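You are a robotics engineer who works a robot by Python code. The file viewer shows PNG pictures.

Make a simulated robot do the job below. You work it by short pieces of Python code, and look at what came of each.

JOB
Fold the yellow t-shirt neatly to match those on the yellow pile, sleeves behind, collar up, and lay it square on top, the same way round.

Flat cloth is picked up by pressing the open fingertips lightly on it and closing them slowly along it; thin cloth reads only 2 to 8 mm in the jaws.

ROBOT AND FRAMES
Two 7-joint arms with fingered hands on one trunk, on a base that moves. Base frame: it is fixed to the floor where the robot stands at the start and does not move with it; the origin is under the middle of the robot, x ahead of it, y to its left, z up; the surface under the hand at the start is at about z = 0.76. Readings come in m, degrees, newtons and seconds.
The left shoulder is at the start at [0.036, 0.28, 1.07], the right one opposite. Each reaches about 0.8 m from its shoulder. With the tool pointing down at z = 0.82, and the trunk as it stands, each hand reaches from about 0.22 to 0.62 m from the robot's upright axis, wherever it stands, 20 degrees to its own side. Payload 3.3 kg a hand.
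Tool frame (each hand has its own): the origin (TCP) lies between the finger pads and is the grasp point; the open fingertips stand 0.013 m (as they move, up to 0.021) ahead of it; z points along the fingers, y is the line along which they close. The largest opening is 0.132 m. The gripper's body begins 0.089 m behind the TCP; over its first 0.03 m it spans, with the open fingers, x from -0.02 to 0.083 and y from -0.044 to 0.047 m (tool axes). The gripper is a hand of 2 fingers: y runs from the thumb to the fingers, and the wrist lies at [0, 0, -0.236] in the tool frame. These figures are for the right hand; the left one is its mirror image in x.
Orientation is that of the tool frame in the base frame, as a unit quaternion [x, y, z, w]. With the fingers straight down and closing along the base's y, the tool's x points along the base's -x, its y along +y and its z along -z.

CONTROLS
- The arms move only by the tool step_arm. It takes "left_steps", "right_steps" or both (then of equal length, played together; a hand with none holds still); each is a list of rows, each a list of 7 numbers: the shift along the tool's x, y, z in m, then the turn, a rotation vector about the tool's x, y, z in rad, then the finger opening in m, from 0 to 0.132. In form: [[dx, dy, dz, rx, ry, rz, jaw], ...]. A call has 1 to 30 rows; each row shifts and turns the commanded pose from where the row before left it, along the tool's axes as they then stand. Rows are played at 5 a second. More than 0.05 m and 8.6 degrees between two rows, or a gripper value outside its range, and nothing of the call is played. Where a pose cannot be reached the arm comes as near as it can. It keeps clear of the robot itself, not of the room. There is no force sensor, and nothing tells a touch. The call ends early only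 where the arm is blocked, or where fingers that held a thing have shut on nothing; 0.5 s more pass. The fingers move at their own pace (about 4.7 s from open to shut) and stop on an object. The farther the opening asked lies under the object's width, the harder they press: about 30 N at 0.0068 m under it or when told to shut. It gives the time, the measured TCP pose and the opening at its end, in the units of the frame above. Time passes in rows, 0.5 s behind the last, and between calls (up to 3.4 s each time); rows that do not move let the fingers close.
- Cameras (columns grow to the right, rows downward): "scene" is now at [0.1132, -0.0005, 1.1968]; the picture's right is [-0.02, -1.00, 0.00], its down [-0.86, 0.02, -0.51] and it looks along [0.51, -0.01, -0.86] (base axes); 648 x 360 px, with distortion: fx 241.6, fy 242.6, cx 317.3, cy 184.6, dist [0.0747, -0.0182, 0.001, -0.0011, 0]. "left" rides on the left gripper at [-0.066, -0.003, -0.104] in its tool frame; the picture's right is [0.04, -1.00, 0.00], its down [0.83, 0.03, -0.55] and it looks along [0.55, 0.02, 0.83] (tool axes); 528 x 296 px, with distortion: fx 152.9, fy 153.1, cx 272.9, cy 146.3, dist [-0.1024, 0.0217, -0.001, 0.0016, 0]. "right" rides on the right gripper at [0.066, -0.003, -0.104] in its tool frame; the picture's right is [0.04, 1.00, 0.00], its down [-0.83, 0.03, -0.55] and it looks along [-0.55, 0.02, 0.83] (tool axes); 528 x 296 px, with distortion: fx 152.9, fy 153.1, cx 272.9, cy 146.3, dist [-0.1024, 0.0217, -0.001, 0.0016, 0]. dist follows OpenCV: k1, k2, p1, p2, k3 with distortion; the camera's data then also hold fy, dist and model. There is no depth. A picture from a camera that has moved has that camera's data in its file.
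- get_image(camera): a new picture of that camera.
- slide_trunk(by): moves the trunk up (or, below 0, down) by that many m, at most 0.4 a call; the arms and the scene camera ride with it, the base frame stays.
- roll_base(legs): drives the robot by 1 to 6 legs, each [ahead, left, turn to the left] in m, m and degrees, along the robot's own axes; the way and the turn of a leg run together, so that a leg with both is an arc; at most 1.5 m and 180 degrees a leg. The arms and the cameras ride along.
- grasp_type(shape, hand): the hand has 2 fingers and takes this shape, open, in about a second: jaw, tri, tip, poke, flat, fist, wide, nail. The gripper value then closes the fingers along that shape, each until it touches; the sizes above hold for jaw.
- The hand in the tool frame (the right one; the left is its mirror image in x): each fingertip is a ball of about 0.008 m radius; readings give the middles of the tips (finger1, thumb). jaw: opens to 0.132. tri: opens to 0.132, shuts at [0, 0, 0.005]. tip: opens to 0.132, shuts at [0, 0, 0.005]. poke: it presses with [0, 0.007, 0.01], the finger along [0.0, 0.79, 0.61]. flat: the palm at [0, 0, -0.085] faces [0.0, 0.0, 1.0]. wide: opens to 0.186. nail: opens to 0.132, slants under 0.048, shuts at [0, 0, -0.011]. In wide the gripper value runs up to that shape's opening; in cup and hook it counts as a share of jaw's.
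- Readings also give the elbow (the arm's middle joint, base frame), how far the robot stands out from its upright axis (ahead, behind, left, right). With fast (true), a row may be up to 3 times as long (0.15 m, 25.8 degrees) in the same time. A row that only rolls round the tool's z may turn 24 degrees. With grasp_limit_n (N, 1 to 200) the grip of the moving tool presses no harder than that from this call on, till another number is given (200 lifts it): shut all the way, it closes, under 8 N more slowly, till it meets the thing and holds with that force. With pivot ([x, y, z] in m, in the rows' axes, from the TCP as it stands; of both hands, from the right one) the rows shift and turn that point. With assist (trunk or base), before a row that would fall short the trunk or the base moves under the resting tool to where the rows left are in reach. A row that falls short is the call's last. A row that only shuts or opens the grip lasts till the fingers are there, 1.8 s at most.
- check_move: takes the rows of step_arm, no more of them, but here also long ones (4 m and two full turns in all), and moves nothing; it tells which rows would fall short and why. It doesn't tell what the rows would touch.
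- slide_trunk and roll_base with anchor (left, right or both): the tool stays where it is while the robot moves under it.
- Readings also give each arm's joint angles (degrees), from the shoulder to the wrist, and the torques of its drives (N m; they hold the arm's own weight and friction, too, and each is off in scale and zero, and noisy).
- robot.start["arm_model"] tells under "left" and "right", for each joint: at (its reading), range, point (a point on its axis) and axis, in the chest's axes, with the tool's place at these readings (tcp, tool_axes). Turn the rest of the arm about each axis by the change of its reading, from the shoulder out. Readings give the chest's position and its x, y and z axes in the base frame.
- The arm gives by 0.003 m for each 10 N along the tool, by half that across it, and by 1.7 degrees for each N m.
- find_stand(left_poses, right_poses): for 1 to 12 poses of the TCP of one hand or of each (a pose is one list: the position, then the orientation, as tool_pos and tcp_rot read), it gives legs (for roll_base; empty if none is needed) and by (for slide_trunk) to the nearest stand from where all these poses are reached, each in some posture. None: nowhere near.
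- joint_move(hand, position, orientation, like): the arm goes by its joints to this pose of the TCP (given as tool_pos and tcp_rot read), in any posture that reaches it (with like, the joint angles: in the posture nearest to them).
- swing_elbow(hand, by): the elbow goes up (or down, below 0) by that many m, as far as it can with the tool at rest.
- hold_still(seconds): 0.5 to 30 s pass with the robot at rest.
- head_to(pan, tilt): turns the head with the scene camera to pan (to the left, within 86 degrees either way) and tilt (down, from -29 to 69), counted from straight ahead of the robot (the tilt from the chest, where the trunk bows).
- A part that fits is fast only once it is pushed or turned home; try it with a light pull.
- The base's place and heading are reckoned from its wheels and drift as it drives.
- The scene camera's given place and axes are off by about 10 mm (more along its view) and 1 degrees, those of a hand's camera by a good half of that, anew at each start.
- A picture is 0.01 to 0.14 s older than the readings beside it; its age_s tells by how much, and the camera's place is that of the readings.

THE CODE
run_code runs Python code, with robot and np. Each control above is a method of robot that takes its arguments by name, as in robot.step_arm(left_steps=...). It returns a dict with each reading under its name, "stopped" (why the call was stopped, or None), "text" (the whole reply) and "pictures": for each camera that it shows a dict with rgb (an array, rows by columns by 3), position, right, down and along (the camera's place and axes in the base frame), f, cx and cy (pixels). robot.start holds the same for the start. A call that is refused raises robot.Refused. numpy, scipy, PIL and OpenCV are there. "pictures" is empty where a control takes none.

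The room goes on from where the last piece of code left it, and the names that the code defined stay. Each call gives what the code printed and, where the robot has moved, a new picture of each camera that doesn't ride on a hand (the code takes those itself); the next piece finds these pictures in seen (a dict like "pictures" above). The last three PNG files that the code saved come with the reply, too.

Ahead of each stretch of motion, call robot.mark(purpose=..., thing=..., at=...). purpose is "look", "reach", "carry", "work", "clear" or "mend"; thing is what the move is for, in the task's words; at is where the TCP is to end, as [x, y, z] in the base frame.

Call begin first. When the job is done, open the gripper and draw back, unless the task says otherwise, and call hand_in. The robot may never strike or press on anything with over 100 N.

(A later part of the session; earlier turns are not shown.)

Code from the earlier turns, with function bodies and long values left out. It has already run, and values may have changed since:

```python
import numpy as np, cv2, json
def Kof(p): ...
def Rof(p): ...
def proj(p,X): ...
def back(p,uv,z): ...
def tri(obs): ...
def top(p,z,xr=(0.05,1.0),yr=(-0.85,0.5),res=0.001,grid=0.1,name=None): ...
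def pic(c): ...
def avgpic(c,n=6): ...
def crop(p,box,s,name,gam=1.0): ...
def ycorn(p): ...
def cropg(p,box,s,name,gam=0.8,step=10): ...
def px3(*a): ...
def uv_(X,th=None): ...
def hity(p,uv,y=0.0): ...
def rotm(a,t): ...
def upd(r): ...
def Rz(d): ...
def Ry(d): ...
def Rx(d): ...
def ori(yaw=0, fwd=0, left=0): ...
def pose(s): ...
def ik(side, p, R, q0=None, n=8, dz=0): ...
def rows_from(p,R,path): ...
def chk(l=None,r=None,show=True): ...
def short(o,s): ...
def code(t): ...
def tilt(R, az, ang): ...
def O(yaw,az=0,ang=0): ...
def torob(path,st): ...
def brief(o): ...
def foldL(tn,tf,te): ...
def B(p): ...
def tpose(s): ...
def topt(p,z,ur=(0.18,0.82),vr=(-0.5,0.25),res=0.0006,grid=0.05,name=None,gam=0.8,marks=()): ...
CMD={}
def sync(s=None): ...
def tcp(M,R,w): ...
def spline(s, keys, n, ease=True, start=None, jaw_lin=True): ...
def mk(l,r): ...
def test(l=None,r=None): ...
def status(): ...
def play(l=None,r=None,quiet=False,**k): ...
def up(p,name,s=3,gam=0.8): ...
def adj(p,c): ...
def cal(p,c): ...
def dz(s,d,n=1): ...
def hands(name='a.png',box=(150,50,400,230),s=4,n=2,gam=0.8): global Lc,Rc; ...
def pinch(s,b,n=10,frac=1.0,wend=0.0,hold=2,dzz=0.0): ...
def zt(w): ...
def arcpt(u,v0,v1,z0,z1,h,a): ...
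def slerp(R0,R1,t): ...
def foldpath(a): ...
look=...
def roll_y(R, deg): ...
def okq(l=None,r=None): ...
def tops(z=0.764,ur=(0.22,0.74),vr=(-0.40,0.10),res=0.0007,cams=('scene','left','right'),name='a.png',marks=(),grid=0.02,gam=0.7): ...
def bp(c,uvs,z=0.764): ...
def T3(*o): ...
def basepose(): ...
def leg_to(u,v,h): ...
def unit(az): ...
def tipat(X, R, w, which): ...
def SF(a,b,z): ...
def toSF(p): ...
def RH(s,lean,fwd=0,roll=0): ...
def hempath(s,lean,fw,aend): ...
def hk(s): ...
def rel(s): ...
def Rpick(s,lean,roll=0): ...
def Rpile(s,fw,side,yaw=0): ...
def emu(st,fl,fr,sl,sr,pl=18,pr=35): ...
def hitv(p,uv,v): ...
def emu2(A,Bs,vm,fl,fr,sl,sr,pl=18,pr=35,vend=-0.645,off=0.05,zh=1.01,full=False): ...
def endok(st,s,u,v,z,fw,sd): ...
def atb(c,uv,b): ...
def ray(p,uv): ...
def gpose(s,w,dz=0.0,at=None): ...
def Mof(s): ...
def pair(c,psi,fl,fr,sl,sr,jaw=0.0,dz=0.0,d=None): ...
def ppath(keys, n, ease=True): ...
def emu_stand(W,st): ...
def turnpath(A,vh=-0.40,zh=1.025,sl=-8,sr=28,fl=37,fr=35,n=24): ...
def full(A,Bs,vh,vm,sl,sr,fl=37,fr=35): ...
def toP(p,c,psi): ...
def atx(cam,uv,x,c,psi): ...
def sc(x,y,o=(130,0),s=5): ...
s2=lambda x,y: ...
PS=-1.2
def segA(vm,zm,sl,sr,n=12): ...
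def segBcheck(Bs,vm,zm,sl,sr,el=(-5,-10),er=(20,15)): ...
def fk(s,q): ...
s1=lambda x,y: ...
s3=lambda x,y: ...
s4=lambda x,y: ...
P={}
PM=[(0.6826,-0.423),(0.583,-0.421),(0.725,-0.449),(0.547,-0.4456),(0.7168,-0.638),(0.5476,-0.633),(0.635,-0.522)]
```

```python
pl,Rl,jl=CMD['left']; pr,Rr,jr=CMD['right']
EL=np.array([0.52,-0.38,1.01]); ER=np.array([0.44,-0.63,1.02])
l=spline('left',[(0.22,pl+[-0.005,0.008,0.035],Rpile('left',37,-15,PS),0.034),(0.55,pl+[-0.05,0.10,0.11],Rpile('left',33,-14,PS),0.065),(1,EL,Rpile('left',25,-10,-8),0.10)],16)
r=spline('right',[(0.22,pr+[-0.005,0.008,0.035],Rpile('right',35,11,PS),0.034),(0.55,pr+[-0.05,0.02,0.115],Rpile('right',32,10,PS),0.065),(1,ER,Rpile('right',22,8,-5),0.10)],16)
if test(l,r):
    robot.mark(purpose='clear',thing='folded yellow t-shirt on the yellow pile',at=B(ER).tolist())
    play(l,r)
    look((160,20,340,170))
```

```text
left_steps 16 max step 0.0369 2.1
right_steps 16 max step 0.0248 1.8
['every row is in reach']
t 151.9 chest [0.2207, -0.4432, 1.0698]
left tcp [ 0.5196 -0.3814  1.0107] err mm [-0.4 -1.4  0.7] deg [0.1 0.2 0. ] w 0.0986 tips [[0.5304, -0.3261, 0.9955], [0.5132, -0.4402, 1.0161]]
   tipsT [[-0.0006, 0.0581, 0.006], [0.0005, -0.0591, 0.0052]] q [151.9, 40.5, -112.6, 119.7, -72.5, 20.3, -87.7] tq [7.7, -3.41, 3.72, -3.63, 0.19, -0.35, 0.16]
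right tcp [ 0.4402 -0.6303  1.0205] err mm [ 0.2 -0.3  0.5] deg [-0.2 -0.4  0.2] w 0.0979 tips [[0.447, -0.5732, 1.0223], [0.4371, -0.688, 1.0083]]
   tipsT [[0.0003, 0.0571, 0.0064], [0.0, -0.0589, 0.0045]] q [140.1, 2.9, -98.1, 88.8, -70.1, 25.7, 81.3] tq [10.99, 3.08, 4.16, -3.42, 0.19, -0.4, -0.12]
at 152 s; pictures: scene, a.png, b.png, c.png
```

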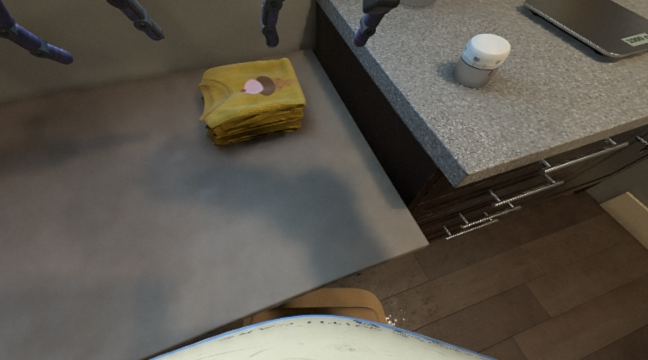

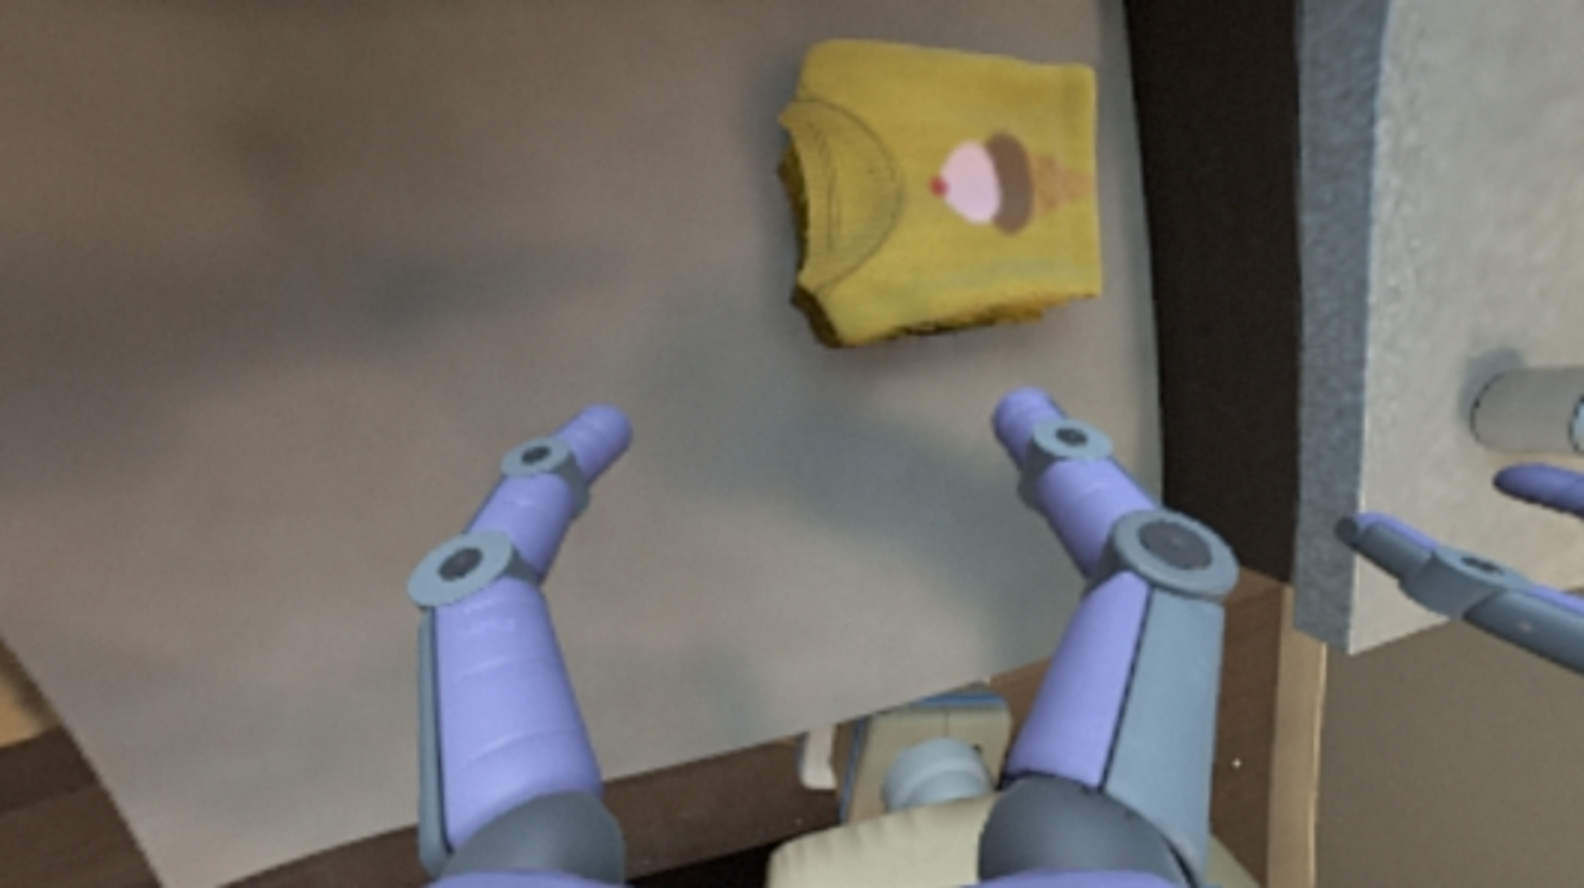

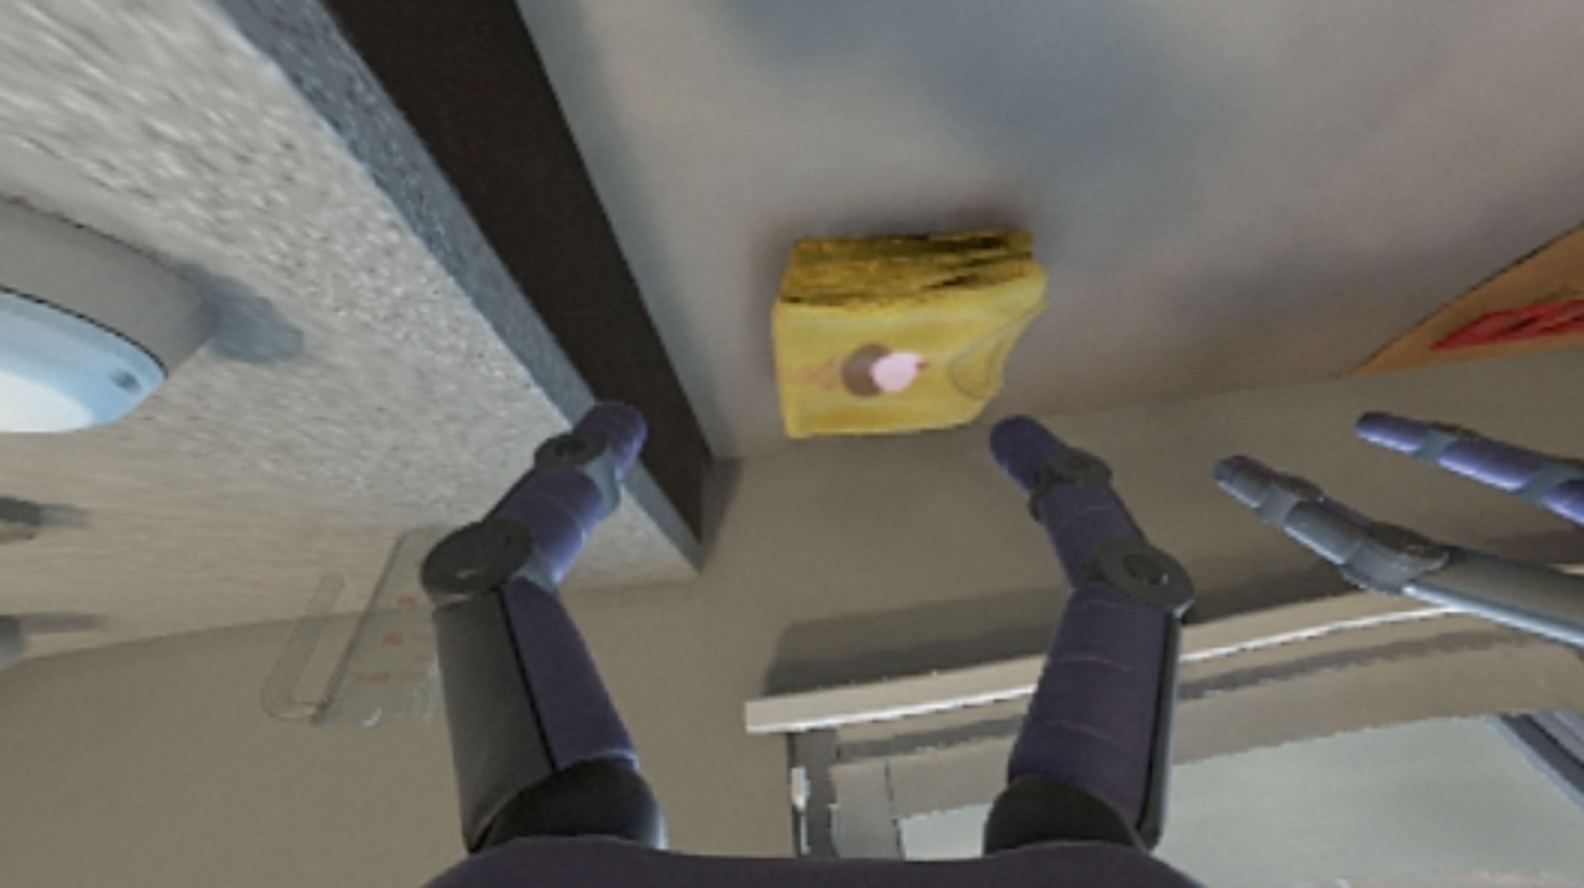

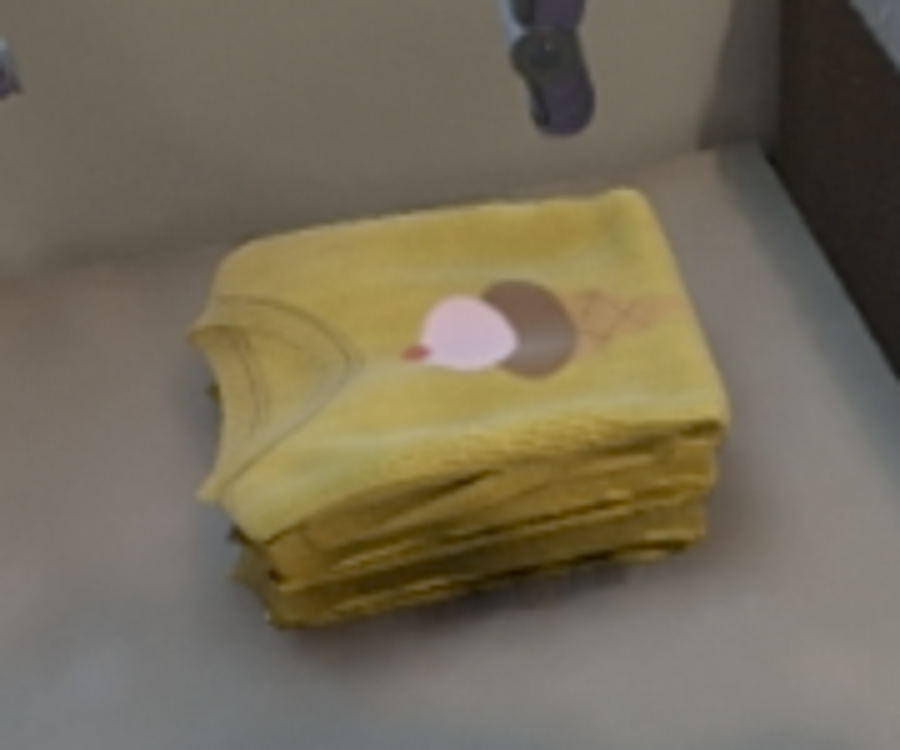

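```python
Sc=avgpic('scene',5);Lc=avgpic('left',5);Rc=avgpic('right',5)
for nm,a,b in (('cherry',(414,353),(937,187)),('far neck',(188,335),(779,119)),('near neck',(198,496),(797,281)),('far shoulder',(238,246),(822,43)),('near shoulder',(260,542),(845,345)),('far fold',(628,190),(1090,67)),('near fold',(726,424),(1101,293))):
    print(nm,T3(('scene',s4(*a)),('left',px3(*b))))
tops(z=0.82,ur=(0.48,0.80),vr=(-0.70,-0.36),res=0.0005,cams=('scene','left'),name='a.png',marks=PM)
crop(Rc,(240,60,370,160),10,'b.png',0.7); crop(Lc,(245,0,385,130),9,'c.png',0.7)
```

```text
cherry (array([ 0.6403, -0.5217,  0.8186]), array([0.0005, 0.0005]))
far neck (array([ 0.7017, -0.4243,  0.8048]), array([0.0015, 0.0015]))
near neck (array([ 0.5928, -0.4172,  0.8073]), array([0.0013, 0.0013]))
far shoulder (array([ 0.7409, -0.4578,  0.8179]), array([0.0006, 0.0006]))
near shoulder (array([ 0.5445, -0.4404,  0.8198]), array([0.0016, 0.0016]))
far fold (array([ 0.7093, -0.6441,  0.8309]), array([0.0008, 0.0008]))
near fold (array([ 0.5517, -0.6423,  0.8202]), array([0.0009, 0.0009]))
at 152 s; pictures: a.png, b.png, c.png
```

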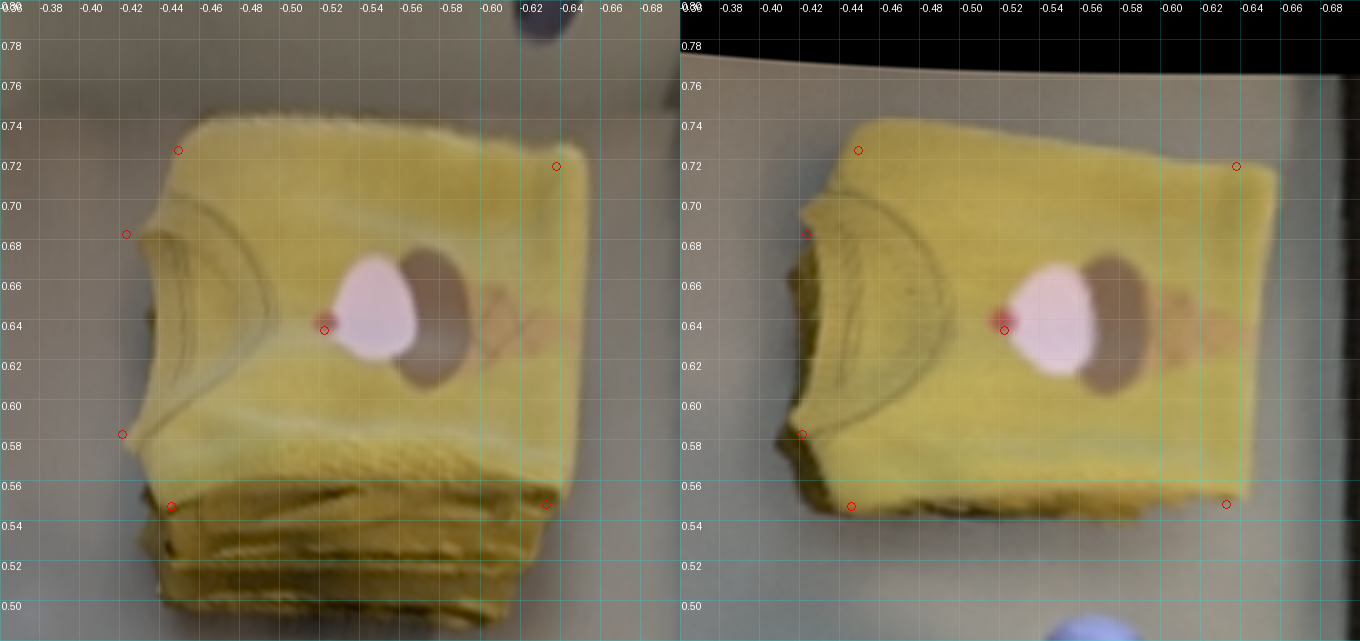

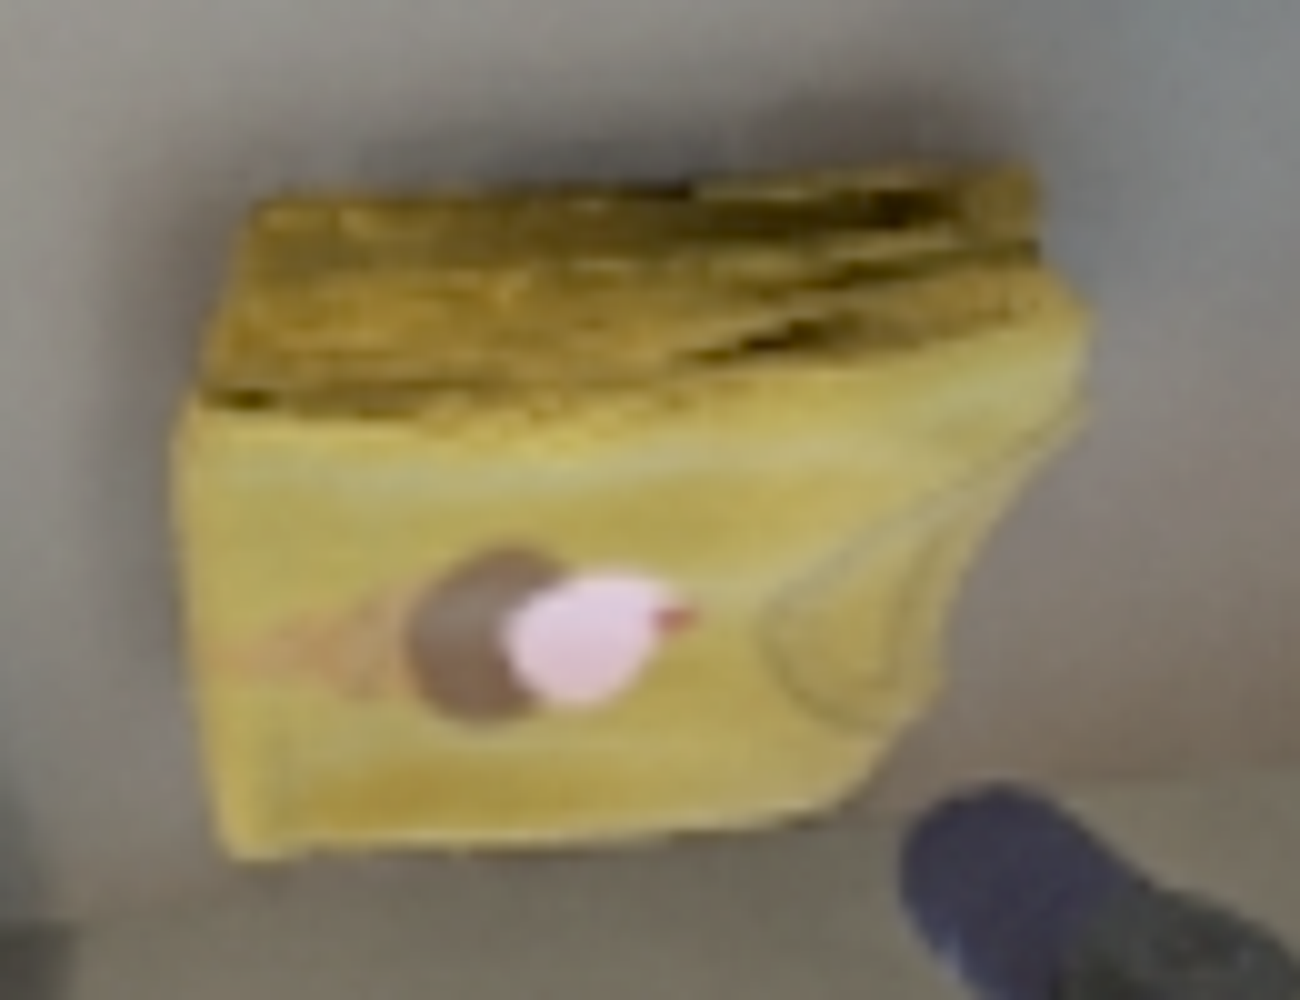

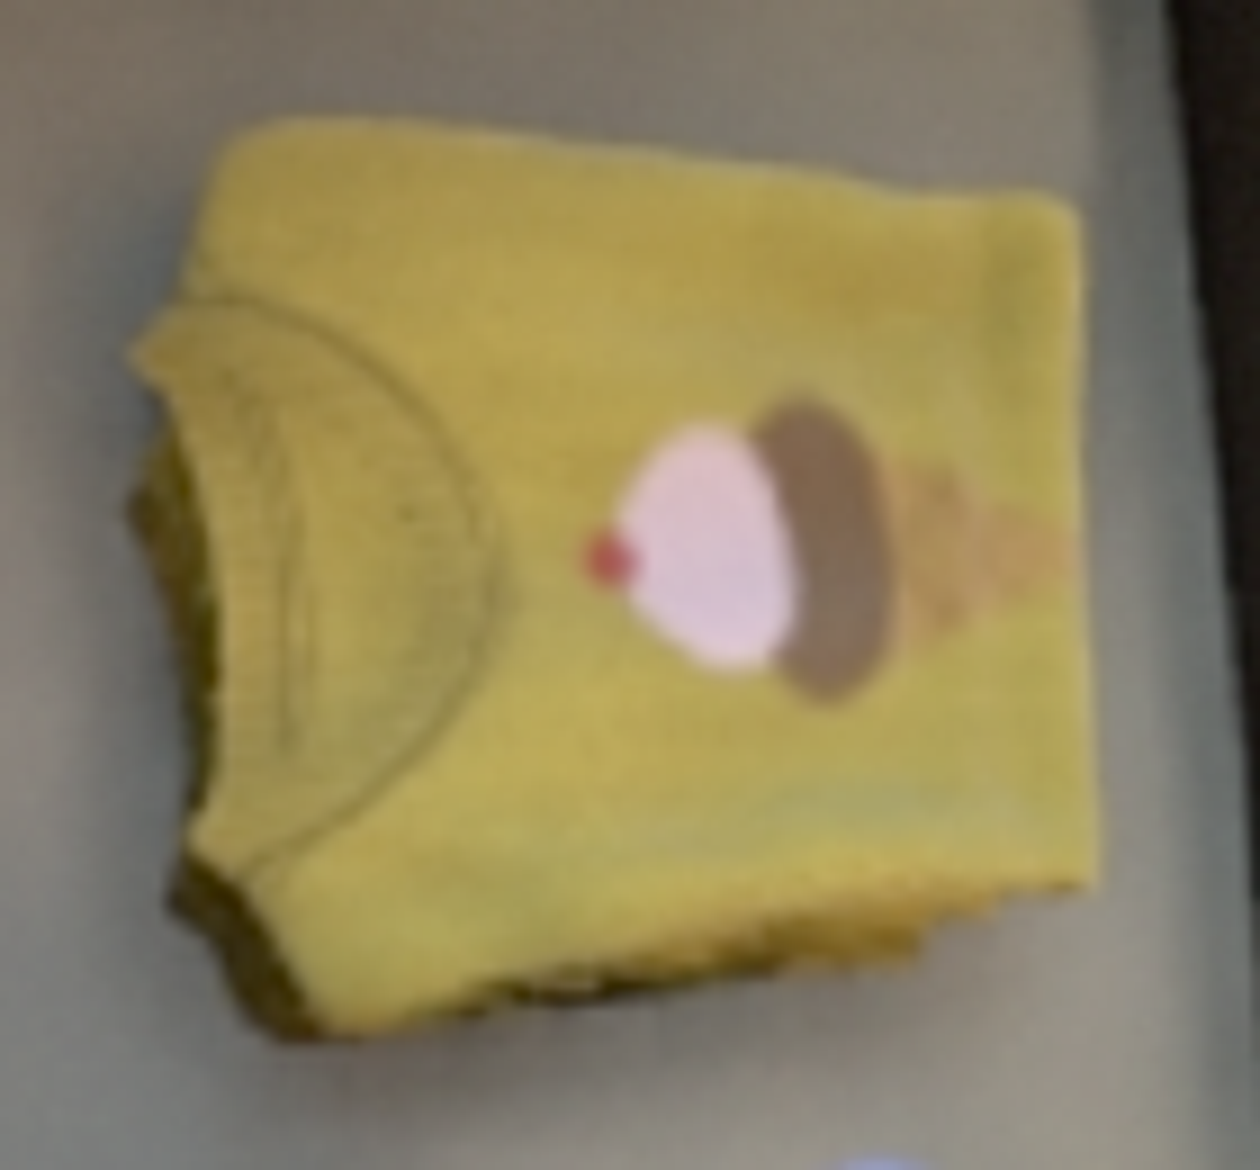

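Request:
hand_in()

```text
Handed in.
```

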